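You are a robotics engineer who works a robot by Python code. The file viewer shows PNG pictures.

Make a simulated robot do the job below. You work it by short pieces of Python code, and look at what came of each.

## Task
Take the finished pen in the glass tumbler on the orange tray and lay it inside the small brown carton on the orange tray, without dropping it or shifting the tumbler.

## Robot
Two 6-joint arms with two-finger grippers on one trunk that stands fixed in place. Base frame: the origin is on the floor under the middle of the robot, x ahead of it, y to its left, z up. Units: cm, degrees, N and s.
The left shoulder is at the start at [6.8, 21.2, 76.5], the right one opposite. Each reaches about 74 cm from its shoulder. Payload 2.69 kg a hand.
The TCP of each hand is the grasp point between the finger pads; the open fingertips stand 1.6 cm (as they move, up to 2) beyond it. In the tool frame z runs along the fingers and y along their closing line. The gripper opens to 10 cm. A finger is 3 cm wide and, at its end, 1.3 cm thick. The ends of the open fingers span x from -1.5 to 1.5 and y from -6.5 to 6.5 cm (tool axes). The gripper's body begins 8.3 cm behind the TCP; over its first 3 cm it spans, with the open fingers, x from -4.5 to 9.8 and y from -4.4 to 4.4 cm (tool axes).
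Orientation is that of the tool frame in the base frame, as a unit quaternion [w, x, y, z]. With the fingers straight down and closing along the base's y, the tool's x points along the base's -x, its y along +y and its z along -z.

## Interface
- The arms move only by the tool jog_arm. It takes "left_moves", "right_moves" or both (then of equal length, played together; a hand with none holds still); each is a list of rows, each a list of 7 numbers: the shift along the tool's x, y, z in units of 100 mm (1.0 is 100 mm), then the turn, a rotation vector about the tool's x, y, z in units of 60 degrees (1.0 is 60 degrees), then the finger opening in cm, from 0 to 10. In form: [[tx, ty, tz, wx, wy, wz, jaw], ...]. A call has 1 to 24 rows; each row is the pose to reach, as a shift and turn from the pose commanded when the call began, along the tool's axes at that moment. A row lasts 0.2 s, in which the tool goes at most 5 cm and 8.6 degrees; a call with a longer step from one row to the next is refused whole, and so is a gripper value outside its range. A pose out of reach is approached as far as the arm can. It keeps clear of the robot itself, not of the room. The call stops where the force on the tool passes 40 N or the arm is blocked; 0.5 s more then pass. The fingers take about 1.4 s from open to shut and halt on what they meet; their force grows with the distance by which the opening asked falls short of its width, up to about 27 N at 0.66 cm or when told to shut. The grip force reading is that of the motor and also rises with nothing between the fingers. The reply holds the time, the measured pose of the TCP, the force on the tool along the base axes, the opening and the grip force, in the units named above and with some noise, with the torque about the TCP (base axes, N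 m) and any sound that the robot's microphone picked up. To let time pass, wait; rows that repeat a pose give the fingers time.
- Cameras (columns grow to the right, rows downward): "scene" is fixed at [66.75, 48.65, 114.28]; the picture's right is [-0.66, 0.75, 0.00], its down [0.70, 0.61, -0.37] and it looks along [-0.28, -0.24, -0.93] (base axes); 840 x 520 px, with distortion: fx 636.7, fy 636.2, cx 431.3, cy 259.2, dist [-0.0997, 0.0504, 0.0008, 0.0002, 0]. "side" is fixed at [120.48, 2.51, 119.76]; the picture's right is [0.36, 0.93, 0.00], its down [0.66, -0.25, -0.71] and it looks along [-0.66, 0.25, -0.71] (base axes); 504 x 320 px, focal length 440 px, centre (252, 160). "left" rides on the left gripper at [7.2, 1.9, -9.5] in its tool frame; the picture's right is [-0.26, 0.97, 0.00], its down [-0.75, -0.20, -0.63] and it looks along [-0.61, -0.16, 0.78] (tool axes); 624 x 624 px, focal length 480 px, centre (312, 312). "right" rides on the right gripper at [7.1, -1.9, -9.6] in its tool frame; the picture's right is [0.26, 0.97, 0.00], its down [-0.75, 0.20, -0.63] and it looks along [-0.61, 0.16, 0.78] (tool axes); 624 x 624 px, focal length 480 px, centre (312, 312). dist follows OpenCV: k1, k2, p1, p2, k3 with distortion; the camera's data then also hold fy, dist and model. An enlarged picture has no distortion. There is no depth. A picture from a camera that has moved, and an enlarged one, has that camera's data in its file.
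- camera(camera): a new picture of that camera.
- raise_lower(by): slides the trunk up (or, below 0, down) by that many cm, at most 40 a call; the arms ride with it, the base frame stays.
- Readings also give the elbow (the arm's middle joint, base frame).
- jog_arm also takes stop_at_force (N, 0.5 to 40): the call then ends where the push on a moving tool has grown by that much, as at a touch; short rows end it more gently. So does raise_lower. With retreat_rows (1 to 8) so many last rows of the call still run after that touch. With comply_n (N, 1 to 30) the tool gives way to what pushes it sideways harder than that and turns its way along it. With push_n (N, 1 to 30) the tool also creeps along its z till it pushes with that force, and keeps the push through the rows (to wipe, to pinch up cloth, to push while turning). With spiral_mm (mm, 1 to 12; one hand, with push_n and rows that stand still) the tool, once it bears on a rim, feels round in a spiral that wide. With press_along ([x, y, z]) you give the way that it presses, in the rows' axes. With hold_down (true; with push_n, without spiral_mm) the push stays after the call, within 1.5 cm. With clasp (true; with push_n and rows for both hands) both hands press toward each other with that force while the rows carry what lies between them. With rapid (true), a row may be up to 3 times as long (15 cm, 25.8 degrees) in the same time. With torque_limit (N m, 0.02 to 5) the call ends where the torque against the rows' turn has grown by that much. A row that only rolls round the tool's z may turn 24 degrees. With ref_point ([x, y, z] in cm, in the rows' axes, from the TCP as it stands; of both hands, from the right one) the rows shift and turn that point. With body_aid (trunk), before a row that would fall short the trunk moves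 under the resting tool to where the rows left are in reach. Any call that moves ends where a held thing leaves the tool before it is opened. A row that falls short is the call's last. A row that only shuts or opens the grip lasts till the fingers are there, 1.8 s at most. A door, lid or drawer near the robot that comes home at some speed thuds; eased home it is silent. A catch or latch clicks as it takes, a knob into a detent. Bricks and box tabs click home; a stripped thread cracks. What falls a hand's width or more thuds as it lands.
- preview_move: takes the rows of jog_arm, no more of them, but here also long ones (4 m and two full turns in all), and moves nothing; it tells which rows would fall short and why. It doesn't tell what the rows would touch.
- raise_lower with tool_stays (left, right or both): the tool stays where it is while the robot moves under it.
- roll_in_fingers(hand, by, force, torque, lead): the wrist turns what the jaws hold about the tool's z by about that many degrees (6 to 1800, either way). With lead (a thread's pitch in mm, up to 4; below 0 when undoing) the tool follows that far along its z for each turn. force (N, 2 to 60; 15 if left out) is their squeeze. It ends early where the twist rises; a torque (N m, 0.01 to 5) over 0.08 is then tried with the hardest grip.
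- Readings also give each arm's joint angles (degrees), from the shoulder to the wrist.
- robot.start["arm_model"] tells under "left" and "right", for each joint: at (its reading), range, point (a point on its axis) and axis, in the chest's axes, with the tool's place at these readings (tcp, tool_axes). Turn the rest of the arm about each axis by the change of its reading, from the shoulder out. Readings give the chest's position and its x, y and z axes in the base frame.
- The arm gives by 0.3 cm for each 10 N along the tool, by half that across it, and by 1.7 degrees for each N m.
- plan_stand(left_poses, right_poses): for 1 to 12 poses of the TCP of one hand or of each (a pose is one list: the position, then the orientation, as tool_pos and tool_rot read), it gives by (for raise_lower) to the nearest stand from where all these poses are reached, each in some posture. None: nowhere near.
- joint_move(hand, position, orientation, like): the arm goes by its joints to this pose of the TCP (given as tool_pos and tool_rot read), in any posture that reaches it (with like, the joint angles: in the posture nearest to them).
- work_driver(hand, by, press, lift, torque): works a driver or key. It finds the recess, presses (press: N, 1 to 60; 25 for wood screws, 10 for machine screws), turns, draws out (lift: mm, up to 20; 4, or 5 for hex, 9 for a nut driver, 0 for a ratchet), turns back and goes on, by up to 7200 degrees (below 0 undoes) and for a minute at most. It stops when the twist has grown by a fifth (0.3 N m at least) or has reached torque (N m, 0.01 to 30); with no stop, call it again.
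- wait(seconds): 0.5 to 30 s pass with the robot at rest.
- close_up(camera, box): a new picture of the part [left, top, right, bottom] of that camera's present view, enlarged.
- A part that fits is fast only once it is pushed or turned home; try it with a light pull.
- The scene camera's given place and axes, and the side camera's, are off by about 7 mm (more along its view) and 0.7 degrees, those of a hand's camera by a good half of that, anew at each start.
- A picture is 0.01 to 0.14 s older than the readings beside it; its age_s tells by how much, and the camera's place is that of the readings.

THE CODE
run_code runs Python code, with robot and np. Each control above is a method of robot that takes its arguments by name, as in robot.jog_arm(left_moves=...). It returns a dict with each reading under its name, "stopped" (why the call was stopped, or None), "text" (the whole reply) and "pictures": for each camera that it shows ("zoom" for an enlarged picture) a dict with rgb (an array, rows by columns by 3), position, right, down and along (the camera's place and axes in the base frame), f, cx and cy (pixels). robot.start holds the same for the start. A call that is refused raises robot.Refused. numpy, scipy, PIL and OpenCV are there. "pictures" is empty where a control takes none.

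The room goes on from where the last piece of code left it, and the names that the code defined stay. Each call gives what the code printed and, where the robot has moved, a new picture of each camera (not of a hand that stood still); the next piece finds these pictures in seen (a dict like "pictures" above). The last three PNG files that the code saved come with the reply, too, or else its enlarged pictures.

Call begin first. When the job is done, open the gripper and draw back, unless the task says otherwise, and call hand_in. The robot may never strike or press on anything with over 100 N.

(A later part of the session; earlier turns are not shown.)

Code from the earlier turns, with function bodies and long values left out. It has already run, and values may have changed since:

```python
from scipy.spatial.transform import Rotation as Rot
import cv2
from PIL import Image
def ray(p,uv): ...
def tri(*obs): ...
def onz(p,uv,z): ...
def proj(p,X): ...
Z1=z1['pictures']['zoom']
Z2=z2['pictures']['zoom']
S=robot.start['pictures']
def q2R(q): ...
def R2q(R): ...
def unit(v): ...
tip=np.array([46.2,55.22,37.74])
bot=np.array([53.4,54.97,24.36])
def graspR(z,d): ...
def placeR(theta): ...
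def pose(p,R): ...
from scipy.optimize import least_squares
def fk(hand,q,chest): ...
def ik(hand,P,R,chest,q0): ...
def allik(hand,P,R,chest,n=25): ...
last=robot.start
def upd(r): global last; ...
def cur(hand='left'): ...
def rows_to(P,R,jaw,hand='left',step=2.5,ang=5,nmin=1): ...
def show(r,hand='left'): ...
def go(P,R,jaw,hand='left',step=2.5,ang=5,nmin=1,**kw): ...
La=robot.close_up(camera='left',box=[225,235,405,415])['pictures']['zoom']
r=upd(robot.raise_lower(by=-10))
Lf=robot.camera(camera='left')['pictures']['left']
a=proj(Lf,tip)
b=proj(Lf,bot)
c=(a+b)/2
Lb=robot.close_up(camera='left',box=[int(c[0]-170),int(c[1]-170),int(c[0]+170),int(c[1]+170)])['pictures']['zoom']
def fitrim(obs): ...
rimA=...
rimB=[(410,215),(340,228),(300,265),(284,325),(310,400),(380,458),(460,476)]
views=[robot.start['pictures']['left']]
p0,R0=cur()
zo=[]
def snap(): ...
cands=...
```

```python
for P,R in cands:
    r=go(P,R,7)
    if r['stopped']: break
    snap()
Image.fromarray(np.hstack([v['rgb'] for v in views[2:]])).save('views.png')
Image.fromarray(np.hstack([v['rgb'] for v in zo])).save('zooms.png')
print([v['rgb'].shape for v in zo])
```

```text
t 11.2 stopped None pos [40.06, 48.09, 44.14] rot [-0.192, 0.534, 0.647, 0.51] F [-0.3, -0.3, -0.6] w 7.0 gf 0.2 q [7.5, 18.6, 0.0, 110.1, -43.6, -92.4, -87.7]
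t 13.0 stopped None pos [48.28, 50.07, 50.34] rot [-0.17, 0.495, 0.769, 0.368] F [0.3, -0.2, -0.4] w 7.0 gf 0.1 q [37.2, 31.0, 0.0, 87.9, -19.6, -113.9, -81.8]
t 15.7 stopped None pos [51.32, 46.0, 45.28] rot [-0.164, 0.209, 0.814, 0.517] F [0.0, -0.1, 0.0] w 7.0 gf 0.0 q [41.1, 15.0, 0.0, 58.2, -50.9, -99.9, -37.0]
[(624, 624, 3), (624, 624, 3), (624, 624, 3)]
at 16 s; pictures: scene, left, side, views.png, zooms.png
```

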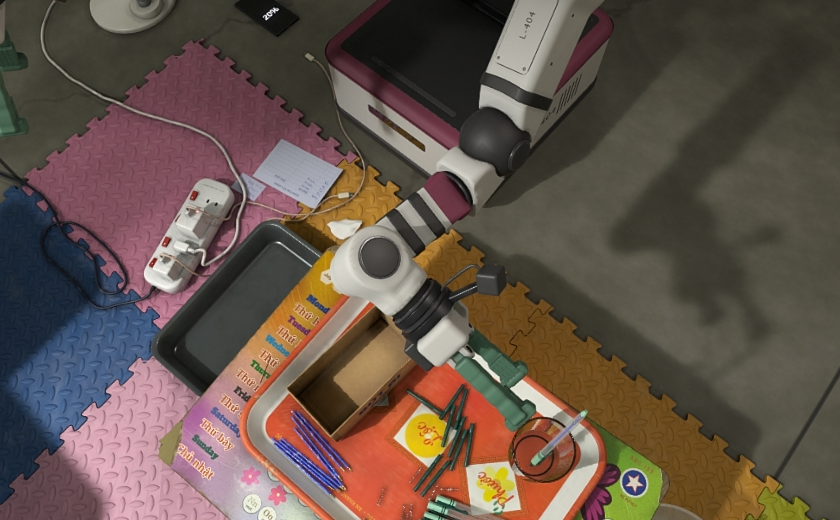

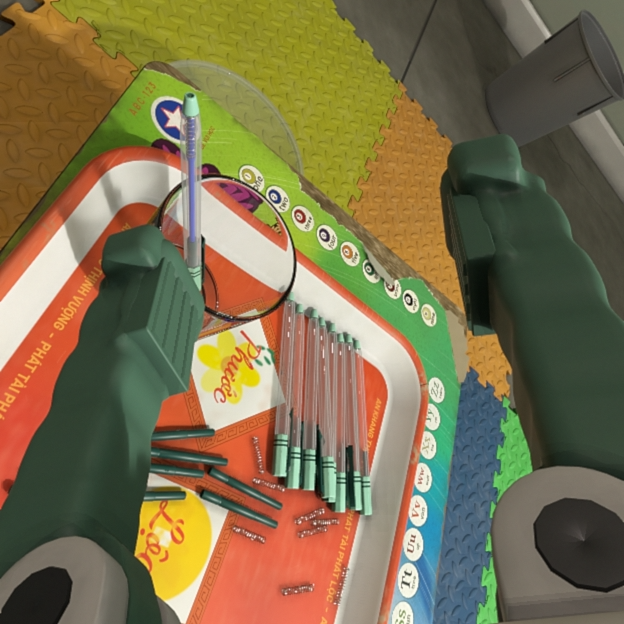

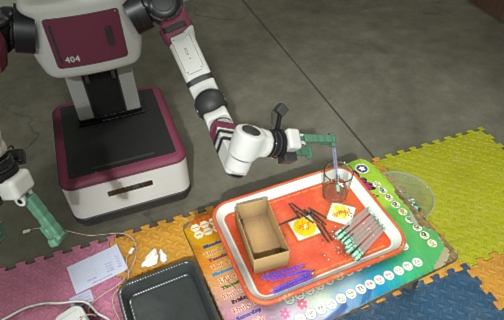

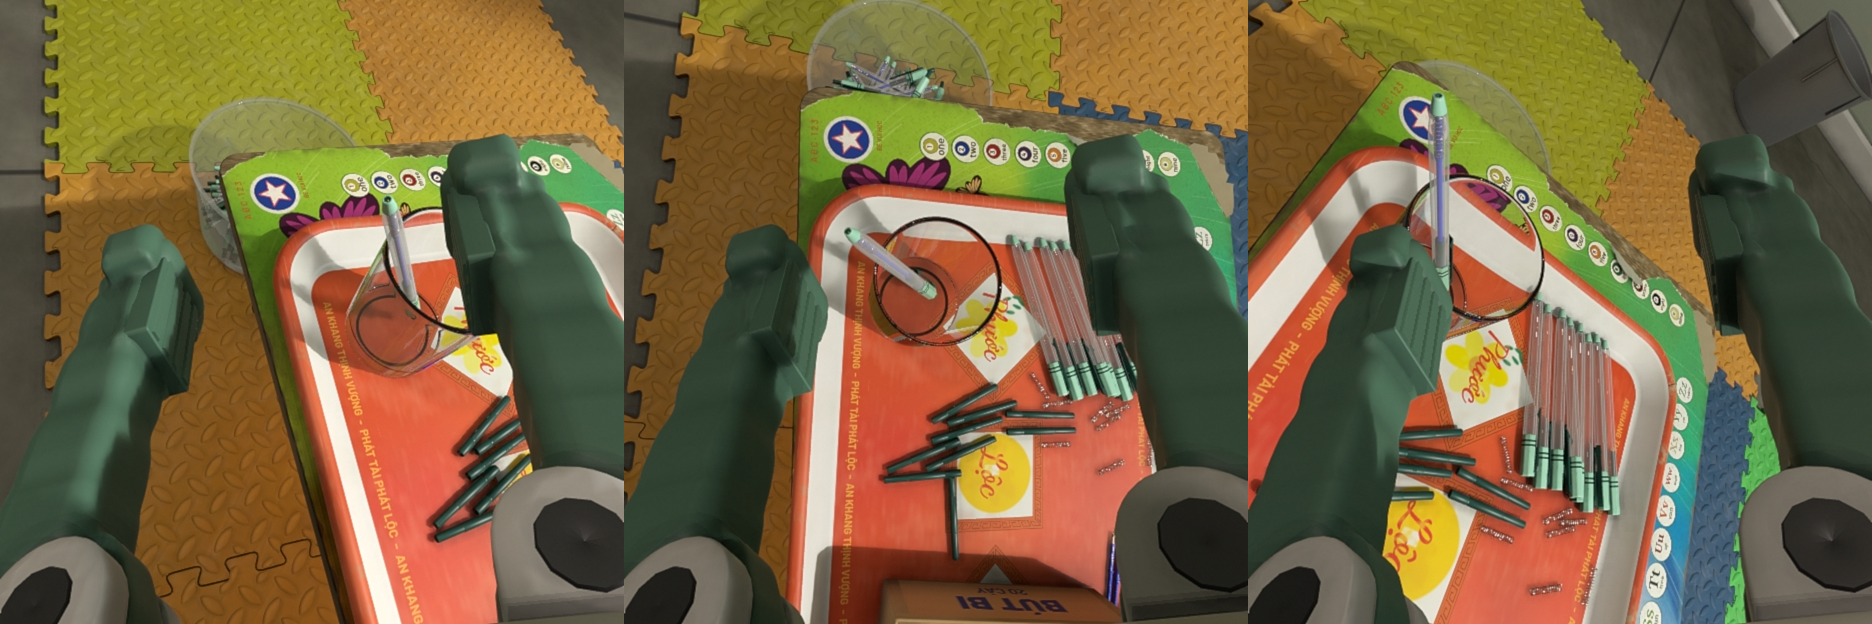

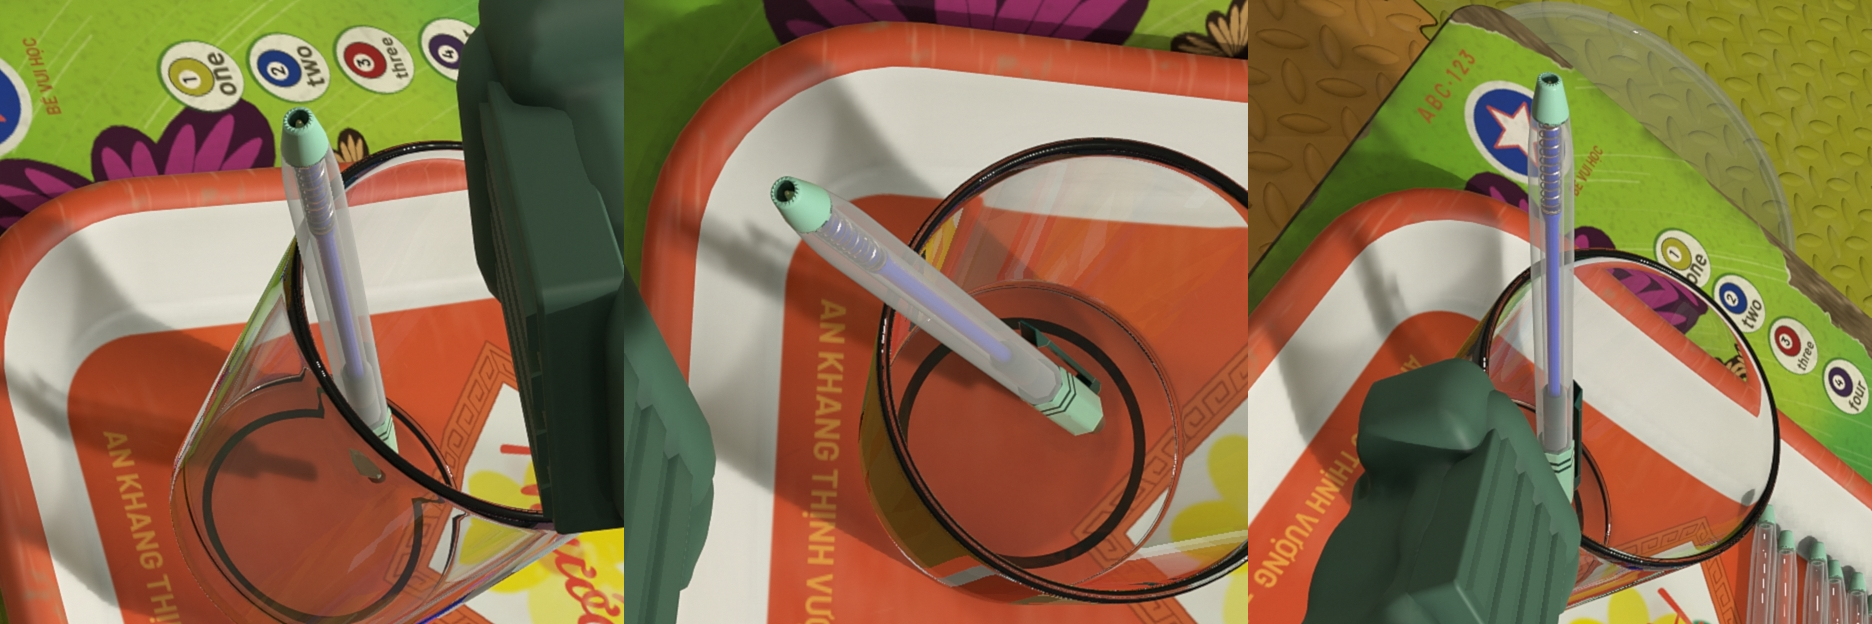

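```python
def corr(p,m):
    Rn=np.column_stack([p['right'],p['down'],p['along']]);Rt=Rn@Rot.from_rotvec(np.radians(m[:3])).as_matrix()
    o=dict(p);o['position']=p['position']+Rn@m[3:6];o['right'],o['down'],o['along']=Rt.T;return o
sift=cv2.SIFT_create(4000,contrastThreshold=0.02)
def feats(v): return sift.detectAndCompute(cv2.cvtColor(v['rgb'],cv2.COLOR_RGB2GRAY),None)
def rays(p,uv):
    D=np.array(p['along'])[None]+((uv[:,0]-p['cx'])/p['f'])[:,None]*p['right']+((uv[:,1]-p['cy'])/p['f'])[:,None]*p['down']
    return D/np.linalg.norm(D,axis=1)[:,None]
def epi(pa,pb,ua,ub):
    da,db=rays(pa,ua),rays(pb,ub);b=unit(pb['position']-pa['position'])
    na=np.cross(b,da);nb=np.cross(b,db)
    return (na*db).sum(1)/np.sqrt((na**2).sum(1)+(nb**2).sum(1))*480
def matchall(views):
    F=[feats(v) for v in views];M=[]
    for i in range(len(views)):
        for j in range(i+1,len(views)):
            mm=cv2.BFMatcher().knnMatch(F[i][1],F[j][1],k=2)
            g=[a for a,b in mm if a.distance<0.72*b.distance]
            if len(g)<5: continue
            ua=np.array([F[i][0][a.queryIdx].pt for a in g])+.25;ub=np.array([F[j][0][a.trainIdx].pt for a in g])+.25
            e=epi(views[i],views[j],ua,ub);k=(np.abs(e)<12)&(np.linalg.norm(ua-ub,axis=1)>3)
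            if k.sum()>5: M.append((i,j,ua[k],ub[k]));print(i,j,k.sum(),np.median(e[k]).round(2),np.median(np.abs(e[k])).round(2))
    return M
M=matchall(views)
tipobs=[(La,(87,53)),(Lb,(255,88)),(zo[0],(299,123)),(zo[1],(787-624,191)),(zo[2],(1549-1248,79))]
print('nominal tip',tri(*tipobs))
def res(m):
    V=[corr(v,m) for v in views]
    out=[epi(V[i],V[j],a,b)*min(1,np.sqrt(25/len(a))) for i,j,a,b in M]
    ob=[(corr(p,m),uv) for p,uv in tipobs];X,_=tri(*ob)
    out+= [(proj(p,X)-uv)*480/p['f']*1.5 for p,uv in ob]
    out+=[m[:3]/0.4,m[3:]/0.4]
    return np.concatenate(out)
s=least_squares(res,np.zeros(6),loss='soft_l1',f_scale=1.0);mL=s.x;print(mL,np.sqrt(np.diag(np.linalg.inv(s.jac.T@s.jac))))
V=[corr(v,mL) for v in views]
for i,j,a,b in M: print(i,j,np.median(epi(V[i],V[j],a,b)).round(2),end=' | ')
def triL(obs): return tri(*[(corr(p,mL),uv) for p,uv in obs])
print('tip',triL(tipobs))
bandobs=[(La,(289,395)),(Lb,(374,420)),(zo[1],(1058-624,392)),(zo[2],(1559-1248,462))]
print('band',triL(bandobs))
print('rim',fitrim([(corr(La,mL),rimA),(corr(Lb,mL),rimB),(corr(zo[2],mL),[(360,257),(460,300),(520,390),(525,480),(470,547),(400,565),(243,325),(280,275)])]))
```

```text
0 1 27 4.0 4.0
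0 2 34 -0.25 2.37
0 3 47 -0.56 0.72
0 4 34 3.12 3.12
1 2 195 -0.48 0.51
1 3 144 -0.81 0.88
1 4 299 -0.97 2.72
2 3 165 1.02 1.04
2 4 116 -2.63 2.81
3 4 139 -2.34 2.36
nominal tip (array([46.09, 54.57, 39.63]), [0.1, 0.06, 0.15, 0.17, 0.34])
[-0.62 -0.54  0.34  0.32  0.28 -0.07] [0.09 0.05 0.08 0.04 0.05 0.04]
0 1 1.02 | 0 2 -0.34 | 0 3 -0.03 | 0 4 -0.75 | 1 2 0.88 | 1 3 0.31 | 1 4 -1.05 | 2 3 0.29 | 2 4 -0.17 | 3 4 -0.31 | tip (array([46.33, 54.18, 39.46]), [0.06, 0.06, 0.11, 0.1, 0.12])
band (array([52.04, 53.8 , 29.19]), [0.13, 0.08, 0.04, 0.04])
rim (array([51.93, 53.11, 34.83,  3.75]), np.float64(0.13299217930947593))
at 16 s; pictures: none, as the robot has not moved
```

```python
tip=triL(tipobs)[0];band=triL(bandobs)[0];d=unit(band-tip);print(d)
pc,Rc=cur();vz=robot.close_up(camera='left',box=[90,210,290,410])['pictures']['zoom']
vz2=robot.close_up(camera='left',box=[380,125,600,345])['pictures']['zoom']
def totool(p,pc,Rc):
    o=dict(p);o['position']=Rc.T@(p['position']-pc)
    for k in ('right','down','along'): o[k]=Rc.T@p[k]
    return o
from PIL import ImageDraw
ims=[]
for v,sy in ((vz,-3.5),(vz2,3.5)):
    T=totool(corr(v,mL),pc,Rc);im=Image.fromarray(v['rgb']);D=ImageDraw.Draw(im)
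    for x in (-1.5,-1,0,1,1.5):
        for z in (-2,-1,0,1,2):
            u=proj(T,[x,sy,z]);D.ellipse([u[0]-2,u[1]-2,u[0]+2,u[1]+2],fill='red' if (x,z)!=(0,0) else 'yellow')
            if x in(0,) or (sy<0 and x==1.5): D.text((u[0]+3,u[1]),f'{x},{z}',fill='white')
    ims.append(np.array(im))
Image.fromarray(np.hstack(ims)).save('pads.png')
rimc=np.array([51.93,53.11,34.83]);a=np.linspace(0,2*np.pi,360);rim=rimc+3.85*np.column_stack([np.cos(a),np.sin(a),0*a])
for zt in [(-0.05,0.91,-0.41),(-0.1,0.9,-0.41),(-0.1,0.92,-0.36),(-0.15,0.91,-0.38)]:
  Rg=graspR(zt,d);th=np.degrees(np.arccos(Rg[:,2]@d))
  for s_ in (2.2,2.6,3.0):
    G=tip+s_*d-0.7*Rg[:,2];L=(rim-G)@Rg
    dd=np.linalg.norm(np.column_stack([np.maximum(np.abs(L[:,0])-1.5,0),np.maximum(np.abs(L[:,1])-3.2,0),np.maximum(L[:,2]-2,0)]),axis=1).min()
    print(zt,round(th,1),s_,G,round(dd,2),ik('left',G,Rg,np.array(last['chest position']),last['left_joint angles']))
```

```text
[ 0.49 -0.03 -0.87]
(-0.05, 0.91, -0.41) 72.2 2.2 [47.44 53.47 37.82] 1.0 (array([ 30.88,  21.27,   0.  ,  54.24, -45.11, -87.9 , -56.23]), np.float64(5.629575871028399e-14))
(-0.05, 0.91, -0.41) 72.2 2.6 [47.63 53.46 37.47] 0.61 (array([ 31.35,  21.07,   0.  ,  52.62, -45.32, -87.16, -55.36]), np.float64(6.498379122847336e-14))
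(-0.05, 0.91, -0.41) 72.2 3.0 [47.83 53.45 37.12] 0.21 (array([ 31.85,  20.89,   0.  ,  50.95, -45.54, -86.39, -54.45]), np.float64(1.3776752620374167e-13))
(-0.1, 0.9, -0.41) 73.6 2.2 [47.47 53.48 37.82] 1.02 (array([ 33.53,  21.25,   0.  ,  49.57, -44.9 , -89.26, -54.11]), np.float64(6.514975434300769e-13))
(-0.1, 0.9, -0.41) 73.6 2.6 [47.67 53.46 37.47] 0.63 (array([ 34.06,  21.06,   0.  ,  47.82, -45.08, -88.47, -53.18]), np.float64(5.391824075635835e-12))
(-0.1, 0.9, -0.41) 73.6 3.0 [47.86 53.45 37.13] 0.24 (array([ 34.62,  20.88,   0.  ,  46.  , -45.28, -87.65, -52.22]), np.float64(4.969849699936834e-11))
(-0.1, 0.92, -0.36) 76.2 2.2 [47.47 53.46 37.79] 1.08 (array([ 33.54,  20.56,   0.  ,  47.02, -48.56, -88.1 , -52.32]), np.float64(1.4876292667827608e-11))
(-0.1, 0.92, -0.36) 76.2 2.6 [47.67 53.45 37.44] 0.69 (array([ 34.11,  20.39,   0.  ,  45.17, -48.75, -87.34, -51.3 ]), np.float64(1.153919401006038e-10))
(-0.1, 0.92, -0.36) 76.2 3.0 [47.86 53.44 37.09] 0.3 (array([ 34.73,  20.22,   0.  ,  43.23, -48.95, -86.55, -50.24]), np.float64(3.875165880889873e-14))
(-0.15, 0.91, -0.38) 76.7 2.2 [47.51 53.47 37.8 ] 1.09 (array([ 36.41,  20.82,   0.  ,  42.61, -46.93, -89.56, -50.66]), np.float64(2.3982014596289942e-14))
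(-0.15, 0.91, -0.38) 76.7 2.6 [47.7  53.46 37.45] 0.7 (array([ 37.07,  20.64,   0.  ,  40.58, -47.1 , -88.7 , -49.59]), np.float64(5.1365108482285213e-14))
(-0.15, 0.91, -0.38) 76.7 3.0 [47.9  53.45 37.1 ] 0.31 (array([ 37.78,  20.47,   0.  ,  38.44, -47.28, -87.8 , -48.46]), np.float64(2.844010339326208e-14))
at 16 s; pictures: pads.png
```

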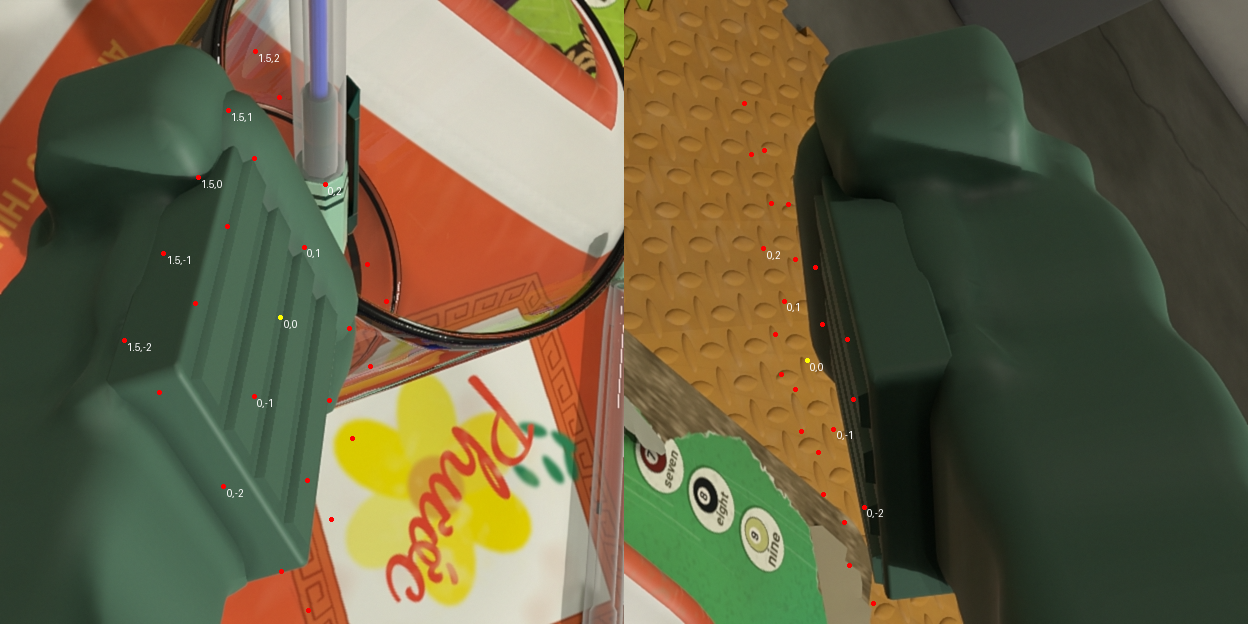

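```python
Rg=graspR((-0.1,0.92,-0.36),d);th=np.degrees(np.arccos(Rg[:,2]@d))
G=tip+2.4*d-0.7*Rg[:,2]
Pre=G-6*Rg[:,2]
print(robot.preview_move(left_moves=rows_to(Pre,Rg,1.0))['text'])
r=go(Pre,Rg,1.0,step=1.5,ang=4)
upd(robot.jog_arm(left_moves=[[0,0,0,0,0,0,1.0]]*3));show(last)
pc,Rc=cur()
vz=robot.close_up(camera='left',box=[200,40,480,400])['pictures']['zoom']
def overlay(v,pts,name):
    im=Image.fromarray(v['rgb']);D=ImageDraw.Draw(im);T=corr(v,mL)
    for lab,X in pts:
        u=proj(T,X);D.ellipse([u[0]-2,u[1]-2,u[0]+2,u[1]+2],fill='red');D.text((u[0]+4,u[1]-4),lab,fill='yellow')
    im.save(name)
overlay(vz,[(f'{x},{z}',pc+Rc@[x,0,z]) for x in (-1,0,1) for z in (-1,0,1,2)]+[('tip',tip),('band',band),('g',tip+2.4*d)],'ov.png')
```

```text
every row is in reach
t 18.0 stopped None pos [47.97, 47.81, 39.75] rot [-0.309, 0.375, 0.735, 0.473] F [-1.0, -0.1, 0.8] w 0.97 gf 0.0 q [34.2, 14.6, 0.0, 54.4, -53.4, -96.1, -56.0]
t 18.7 stopped None pos [48.01, 47.78, 39.75] rot [-0.309, 0.376, 0.735, 0.473] F [0.1, 0.7, 0.1] w 0.97 gf 0.0 q [34.3, 14.6, 0.0, 54.3, -53.4, -96.1, -56.0]
at 19 s; pictures: scene, left, side, ov.png
```

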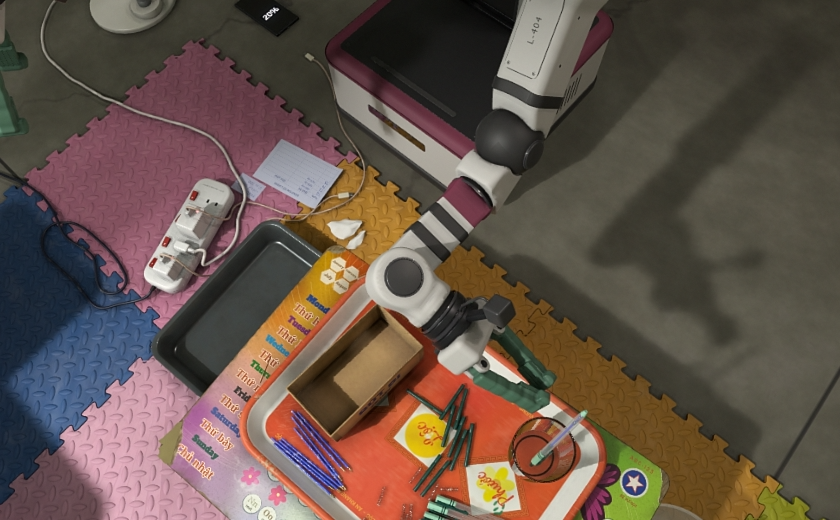

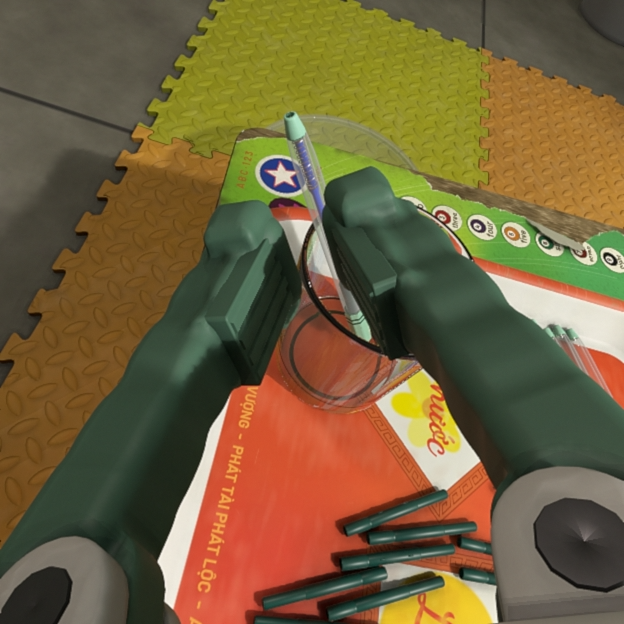

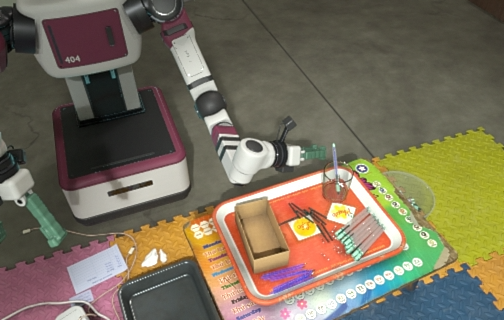

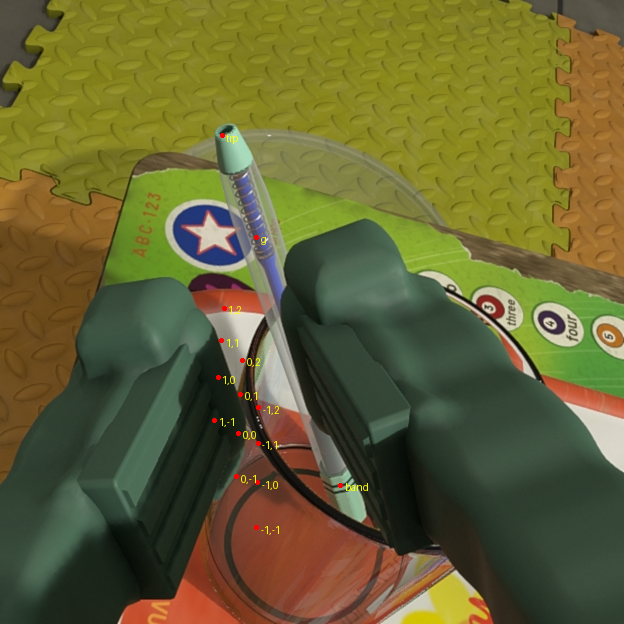

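```python
def sym(v,ul,ur,pc,Rc):
    T=totool(corr(v,mL),pc,Rc);Tm=dict(T)
    for k in ('position','right','down','along'): Tm[k]=T[k]*[1,-1,1]
    return tri((T,ur),(Tm,ul))
print('near top',sym(vz,(112,487),(375,447),pc,Rc))
print('far top',sym(vz,(185,350),(300,325),pc,Rc))
print('near bot',sym(vz,(172,598),(398,552),pc,Rc))
vp=robot.close_up(camera='left',box=[190,155,430,395])['pictures']['zoom']
vs=robot.close_up(camera='scene',box=[460,320,600,440])['pictures']['zoom']
vs2=robot.close_up(camera='side',box=[280,125,364,205])['pictures']['zoom']
```

```text
near top (array([-0.09,  1.92, -0.69]), [0.11, 0.11])
far top (array([0.09, 1.02, 2.58]), [0.02, 0.02])
near bot (array([-2.46,  1.87, -0.62]), [0.03, 0.03])
at 19 s; pictures: 051_zoom.png, 052_zoom.png, 053_zoom.png
```

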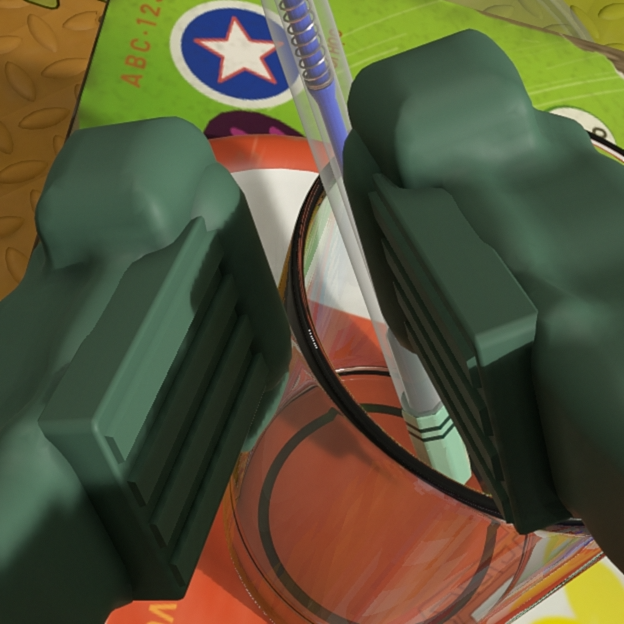

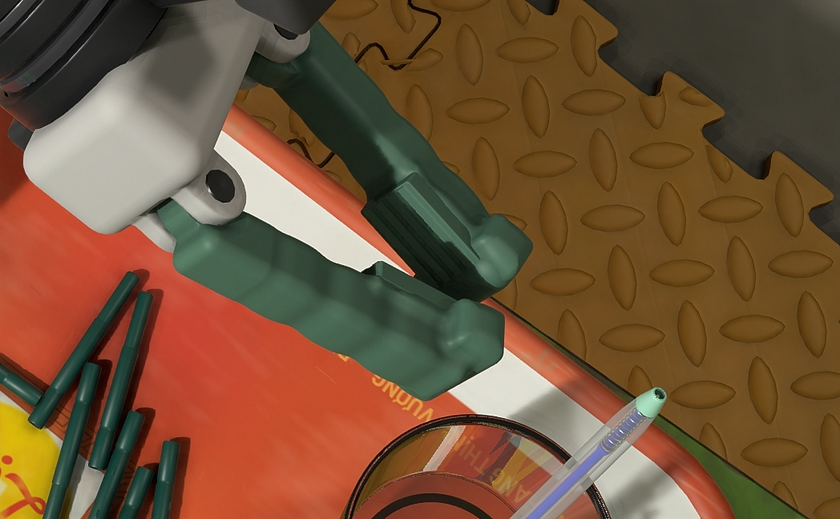

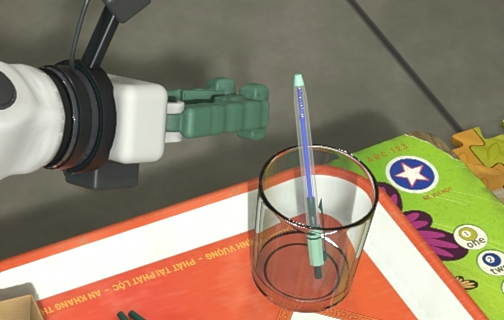

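```python
padA=(vp,pc.copy(),Rc.copy())
Pv=np.array([46,45,47.]);xv=unit(np.array([66.75,48.65,114.28])-Pv);zv=unit(np.array([0.15,1,0])-(np.array([0.15,1,0])@xv)*xv)
Rv=np.column_stack([xv,np.cross(zv,xv),zv])
t=robot.preview_move(left_moves=rows_to(Pv,Rv,1.0))['text'];print(t)
if t.startswith('every'):
    go(Pv,Rv,1.0);upd(robot.wait(seconds=0.5))
    pv,Rv2=cur();c=proj(S['scene'],pv-2*zv);box=[int(c[0]-70),int(c[1]-55),int(c[0]+70),int(c[1]+55)]
    g1=robot.close_up(camera='scene',box=box)['pictures']['zoom']
    upd(robot.jog_arm(left_moves=[[0,0,0,0,0,0,0]]*3));show(last)
    g0=robot.close_up(camera='scene',box=box)['pictures']['zoom']
    h0=robot.close_up(camera='left',box=[190,155,430,395])['pictures']['zoom'];padB=(h0,*cur())
    print(g0['f']/np.linalg.norm(g0['position']-pv), proj(g0,pv),proj(g0,pv+2*zv),proj(g0,pv-8.3*zv))
```

```text
every row is in reach
t 21.4 stopped None pos [46.15, 45.04, 46.9] rot [-0.516, 0.618, 0.404, 0.434] F [0.2, 0.7, -0.9] w 0.97 gf 0.0 q [22.2, 10.7, 0.0, 79.7, -73.1, -88.9, -117.9]
t 23.0 stopped None pos [46.19, 45.01, 46.87] rot [-0.516, 0.617, 0.406, 0.434] F [-0.5, 0.0, 0.0] w 0.0 gf 25.6 q [22.3, 10.6, 0.0, 79.4, -73.2, -88.9, -117.6]
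42.193554098540346 [478.33 323.08] [538.55 387.44] [235.35  63.41]
at 23 s; pictures: scene, left, side, 057_zoom.png, 059_zoom.png, 060_zoom.png
```

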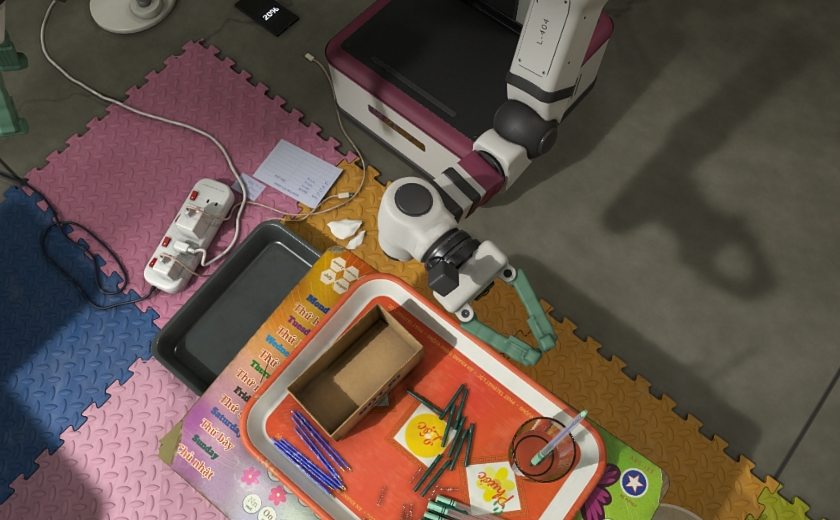

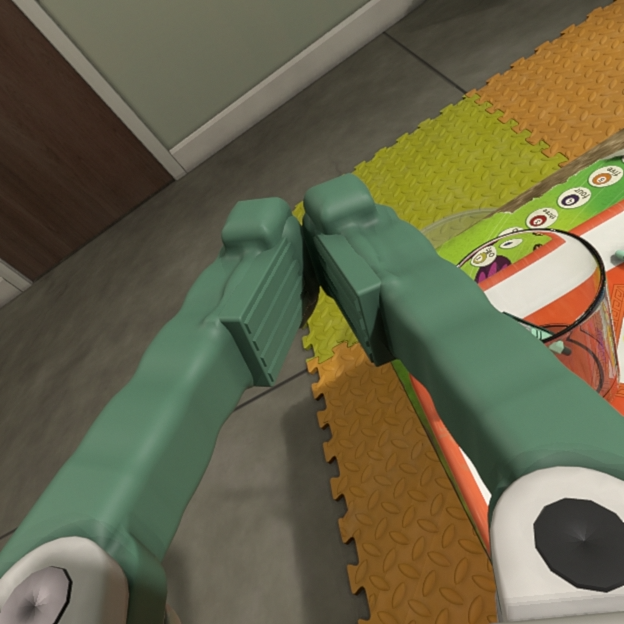

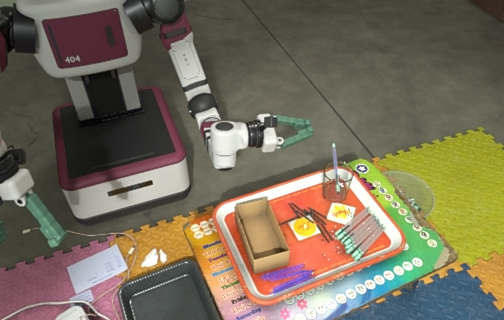

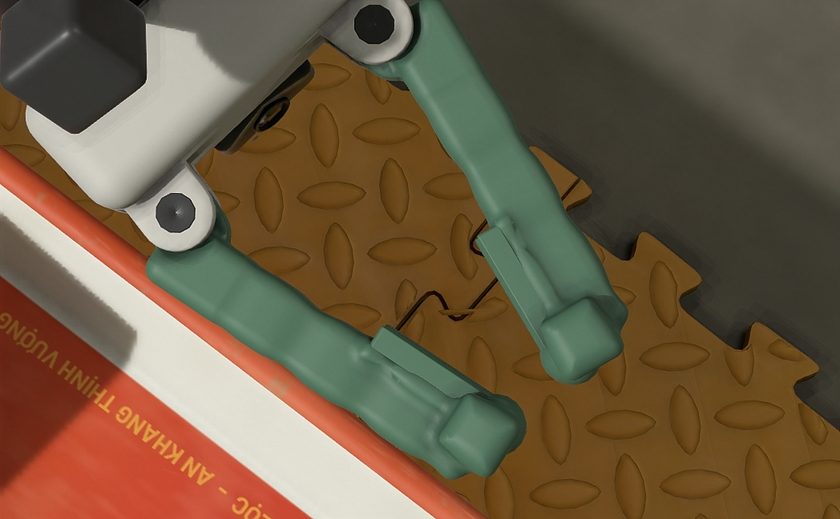

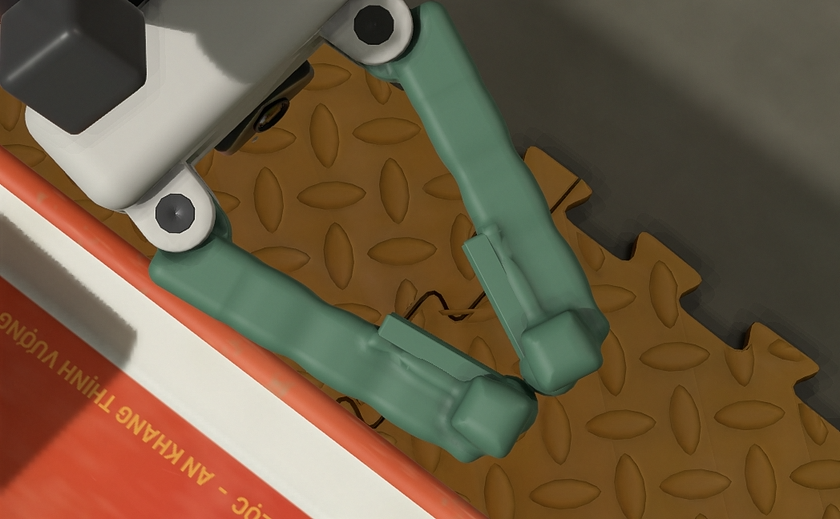

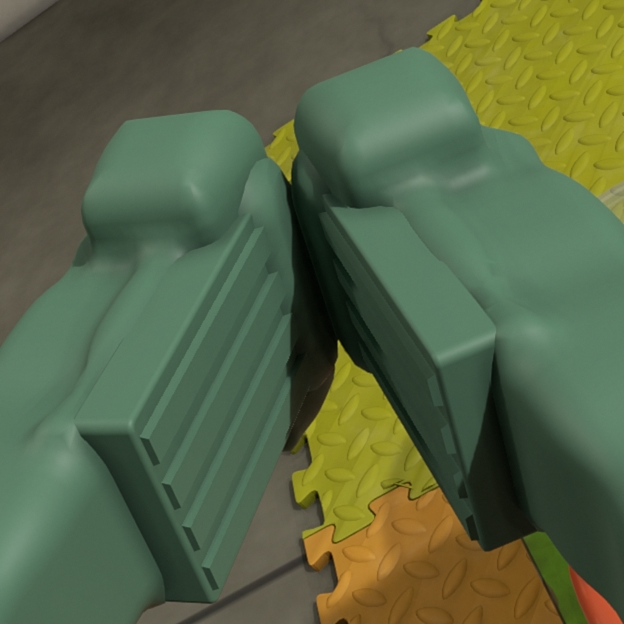

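```python
symobs=[(padA,(93,422),(480,362),1),(padA,(182,600),(517,530),-1),(padB,(133,427),(441,362),1),(padB,(80,422),(494,330),1),(padB,(216,600),(484,550),-1)]
def onx(T,uv,x):
    o,dd=ray(T,uv);return o+dd*(x-o[0])/dd[0]
def symres(m,a,pr=False):
    out=[]
    for (v,pc_,Rc_),ul,ur,sg in symobs:
        T=totool(corr(v,m),pc_,Rc_);A=onx(T,ul,sg*a);B=onx(T,ur,sg*a)
        if pr: print(A,B)
        out+=[(A[1]+B[1])/2,(A[2]-B[2])/2]
    return np.array(out)
print('nominal');symres(np.zeros(6),1.0,True);print('fit');symres(mL,1.0,True)
tipobs.append((vz,(227,130)));bandobs.append((vz,(342,487)))
def res2(x): return np.concatenate([res(x[:6]),symres(x[:6],x[6])/0.03,[(x[6]-1)/0.1]])
s=least_squares(res2,np.append(mL,1.0),loss='soft_l1');m2=s.x[:6];print(s.x);symres(m2,s.x[6],True)
for m in (mL,m2):
    print(tri(*[(corr(p,m),uv) for p,uv in tipobs]),tri(*[(corr(p,m),uv) for p,uv in bandobs]))
```

```text
nominal
[ 1.   -1.61 -1.11] [ 1.    1.81 -1.41]
[-1.   -1.43 -1.49] [-1.    1.79 -1.38]
[ 1.   -1.57 -1.16] [ 1.    1.2  -1.16]
[ 1.   -2.11 -0.92] [ 1.    1.68 -0.87]
[-1.   -1.43 -1.48] [-1.    1.17 -1.48]
fit
[ 1.   -1.28 -1.82] [ 1.    1.98 -2.12]
[-1.   -1.18 -2.1 ] [-1.    1.93 -2.01]
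[ 1.   -1.27 -1.86] [ 1.    1.38 -1.88]
[ 1.   -1.79 -1.64] [ 1.    1.84 -1.62]
[-1.   -1.19 -2.1 ] [-1.    1.33 -2.1 ]
[-0.51 -0.45  0.37  0.24  0.35 -0.06  1.04]
[ 1.04 -1.32 -1.92] [ 1.04  1.91 -2.22]
[-1.04 -1.26 -2.1 ] [-1.04  1.86 -2.02]
[ 1.04 -1.31 -1.96] [ 1.04  1.31 -1.98]
[ 1.04 -1.82 -1.74] [ 1.04  1.77 -1.72]
[-1.04 -1.27 -2.1 ] [-1.04  1.25 -2.1 ]
(array([46.34, 54.17, 39.51]), [0.07, 0.03, 0.12, 0.1, 0.13, 0.11]) (array([52.05, 53.81, 29.17]), [0.12, 0.09, 0.04, 0.05, 0.05])
(array([46.3 , 54.16, 39.46]), [0.06, 0.03, 0.11, 0.09, 0.12, 0.1]) (array([52.03, 53.83, 29.09]), [0.11, 0.09, 0.04, 0.04, 0.05])
at 23 s; pictures: none, as the robot has not moved
```

```python
np.set_printoptions(precision=3)
for v,pc_,Rc_ in (padA,padB,(vz,padA[1],padA[2]),(seen['left'],*cur()),(views[0],np.array(robot.start['left_tool_pos']),q2R(robot.start['left_tool_rot']))):
    T=totool(v,pc_,Rc_);print(T['position'],T['right'],T['down'],T['along'],v['f'],v['cx'],v['cy'])
```

```text
[ 7.25   2.14  -9.564] [-0.259  0.966  0.003] [-0.751 -0.2   -0.63 ] [-0.607 -0.166  0.777] 1249.4 317.2 408.2
[ 7.419  1.818 -9.639] [-0.258  0.966 -0.001] [-0.751 -0.201 -0.629] [-0.608 -0.162  0.777] 1249.4 317.2 408.2
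[ 7.25   2.14  -9.564] [-0.259  0.966  0.003] [-0.751 -0.2   -0.63 ] [-0.607 -0.166  0.777] 832.9 263.5 471.5
[ 7.419  1.818 -9.639] [-0.258  0.966 -0.001] [-0.751 -0.201 -0.629] [-0.608 -0.162  0.777] 480.5 312.0 312.0
[ 7.207  1.714 -9.824] [-0.258  0.966  0.   ] [-0.751 -0.201 -0.629] [-0.608 -0.162  0.778] 480.5 312.0 312.0
at 23 s; pictures: none, as the robot has not moved
```

```python
mL=m2
Tref=totool(*padB);Rct=np.column_stack([Tref['right'],Tref['down'],Tref['along']]);pct=Tref['position']
def vtool(v):
    R=np.column_stack([v['right'],v['down'],v['along']])@Rct.T
    R=Rot.from_matrix(R).as_matrix();return v['position']-R@pct,R
tip=triL(tipobs)[0];band=triL(bandobs)[0];d=unit(band-tip)
Rg=graspR((-0.1,0.92,-0.36),d);th=np.degrees(np.arccos(Rg[:,2]@d))
G=tip+2.4*d-0.85*Rg[:,2]
go(G-7*Rg[:,2]+[0,0,1],Rg,3.0)
go(G-3.5*Rg[:,2],Rg,3.0,step=1)
upd(robot.wait(seconds=0.5));show(last)
def look(name='ov.png',box=[160,60,480,380]):
    v=robot.close_up(camera='left',box=box)['pictures']['zoom'];p,R=vtool(v)
    print('vtool-read',p-cur()[0],'tip in tool',R.T@(tip-p),'grasp pt',R.T@(tip+2.4*d-p),'d',R.T@d)
    overlay(v,[(f'{x},{z}',p+R@[x,0,z]) for x in (-1.5,0,1.5) for z in (0,1,2)]+[('tip',tip),('band',band),('g',tip+2.4*d)],name)
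    a=robot.close_up(camera='scene',box=[500,365,640,470])['pictures']['zoom']
    b=robot.close_up(camera='side',box=[292,130,376,200])['pictures']['zoom']
    Image.fromarray(a['rgb']).save('sc.png');Image.fromarray(b['rgb']).resize((1008,640),Image.LANCZOS).save('sd.png')
    return v,a,b
v1,a1,b1=look()
```

```text
t 25.6 stopped None pos [48.12, 46.84, 41.33] rot [-0.31, 0.374, 0.736, 0.471] F [-0.2, 0.7, 0.3] w 2.98 gf 0.0 q [34.8, 14.1, 0.0, 57.6, -54.1, -98.8, -58.9]
t 27.1 stopped None pos [47.85, 50.06, 39.07] rot [-0.309, 0.378, 0.734, 0.472] F [-0.3, -0.2, 0.2] w 2.98 gf 0.2 q [33.6, 17.1, 0.0, 52.4, -51.2, -93.0, -55.1]
t 27.6 stopped None pos [47.85, 50.06, 39.03] rot [-0.309, 0.378, 0.734, 0.472] F [-0.4, -1.5, 0.7] w 2.98 gf 0.0 q [33.5, 17.1, 0.0, 52.4, -51.2, -93.0, -55.1]
vtool-read [ 0.225  0.132 -0.195] tip in tool [ 2.484 -0.152  3.62 ] grasp pt [ 0.158 -0.15   4.211] d [-0.969  0.001  0.246]
at 28 s; pictures: scene, left, side, ov.png, sc.png, sd.png
```

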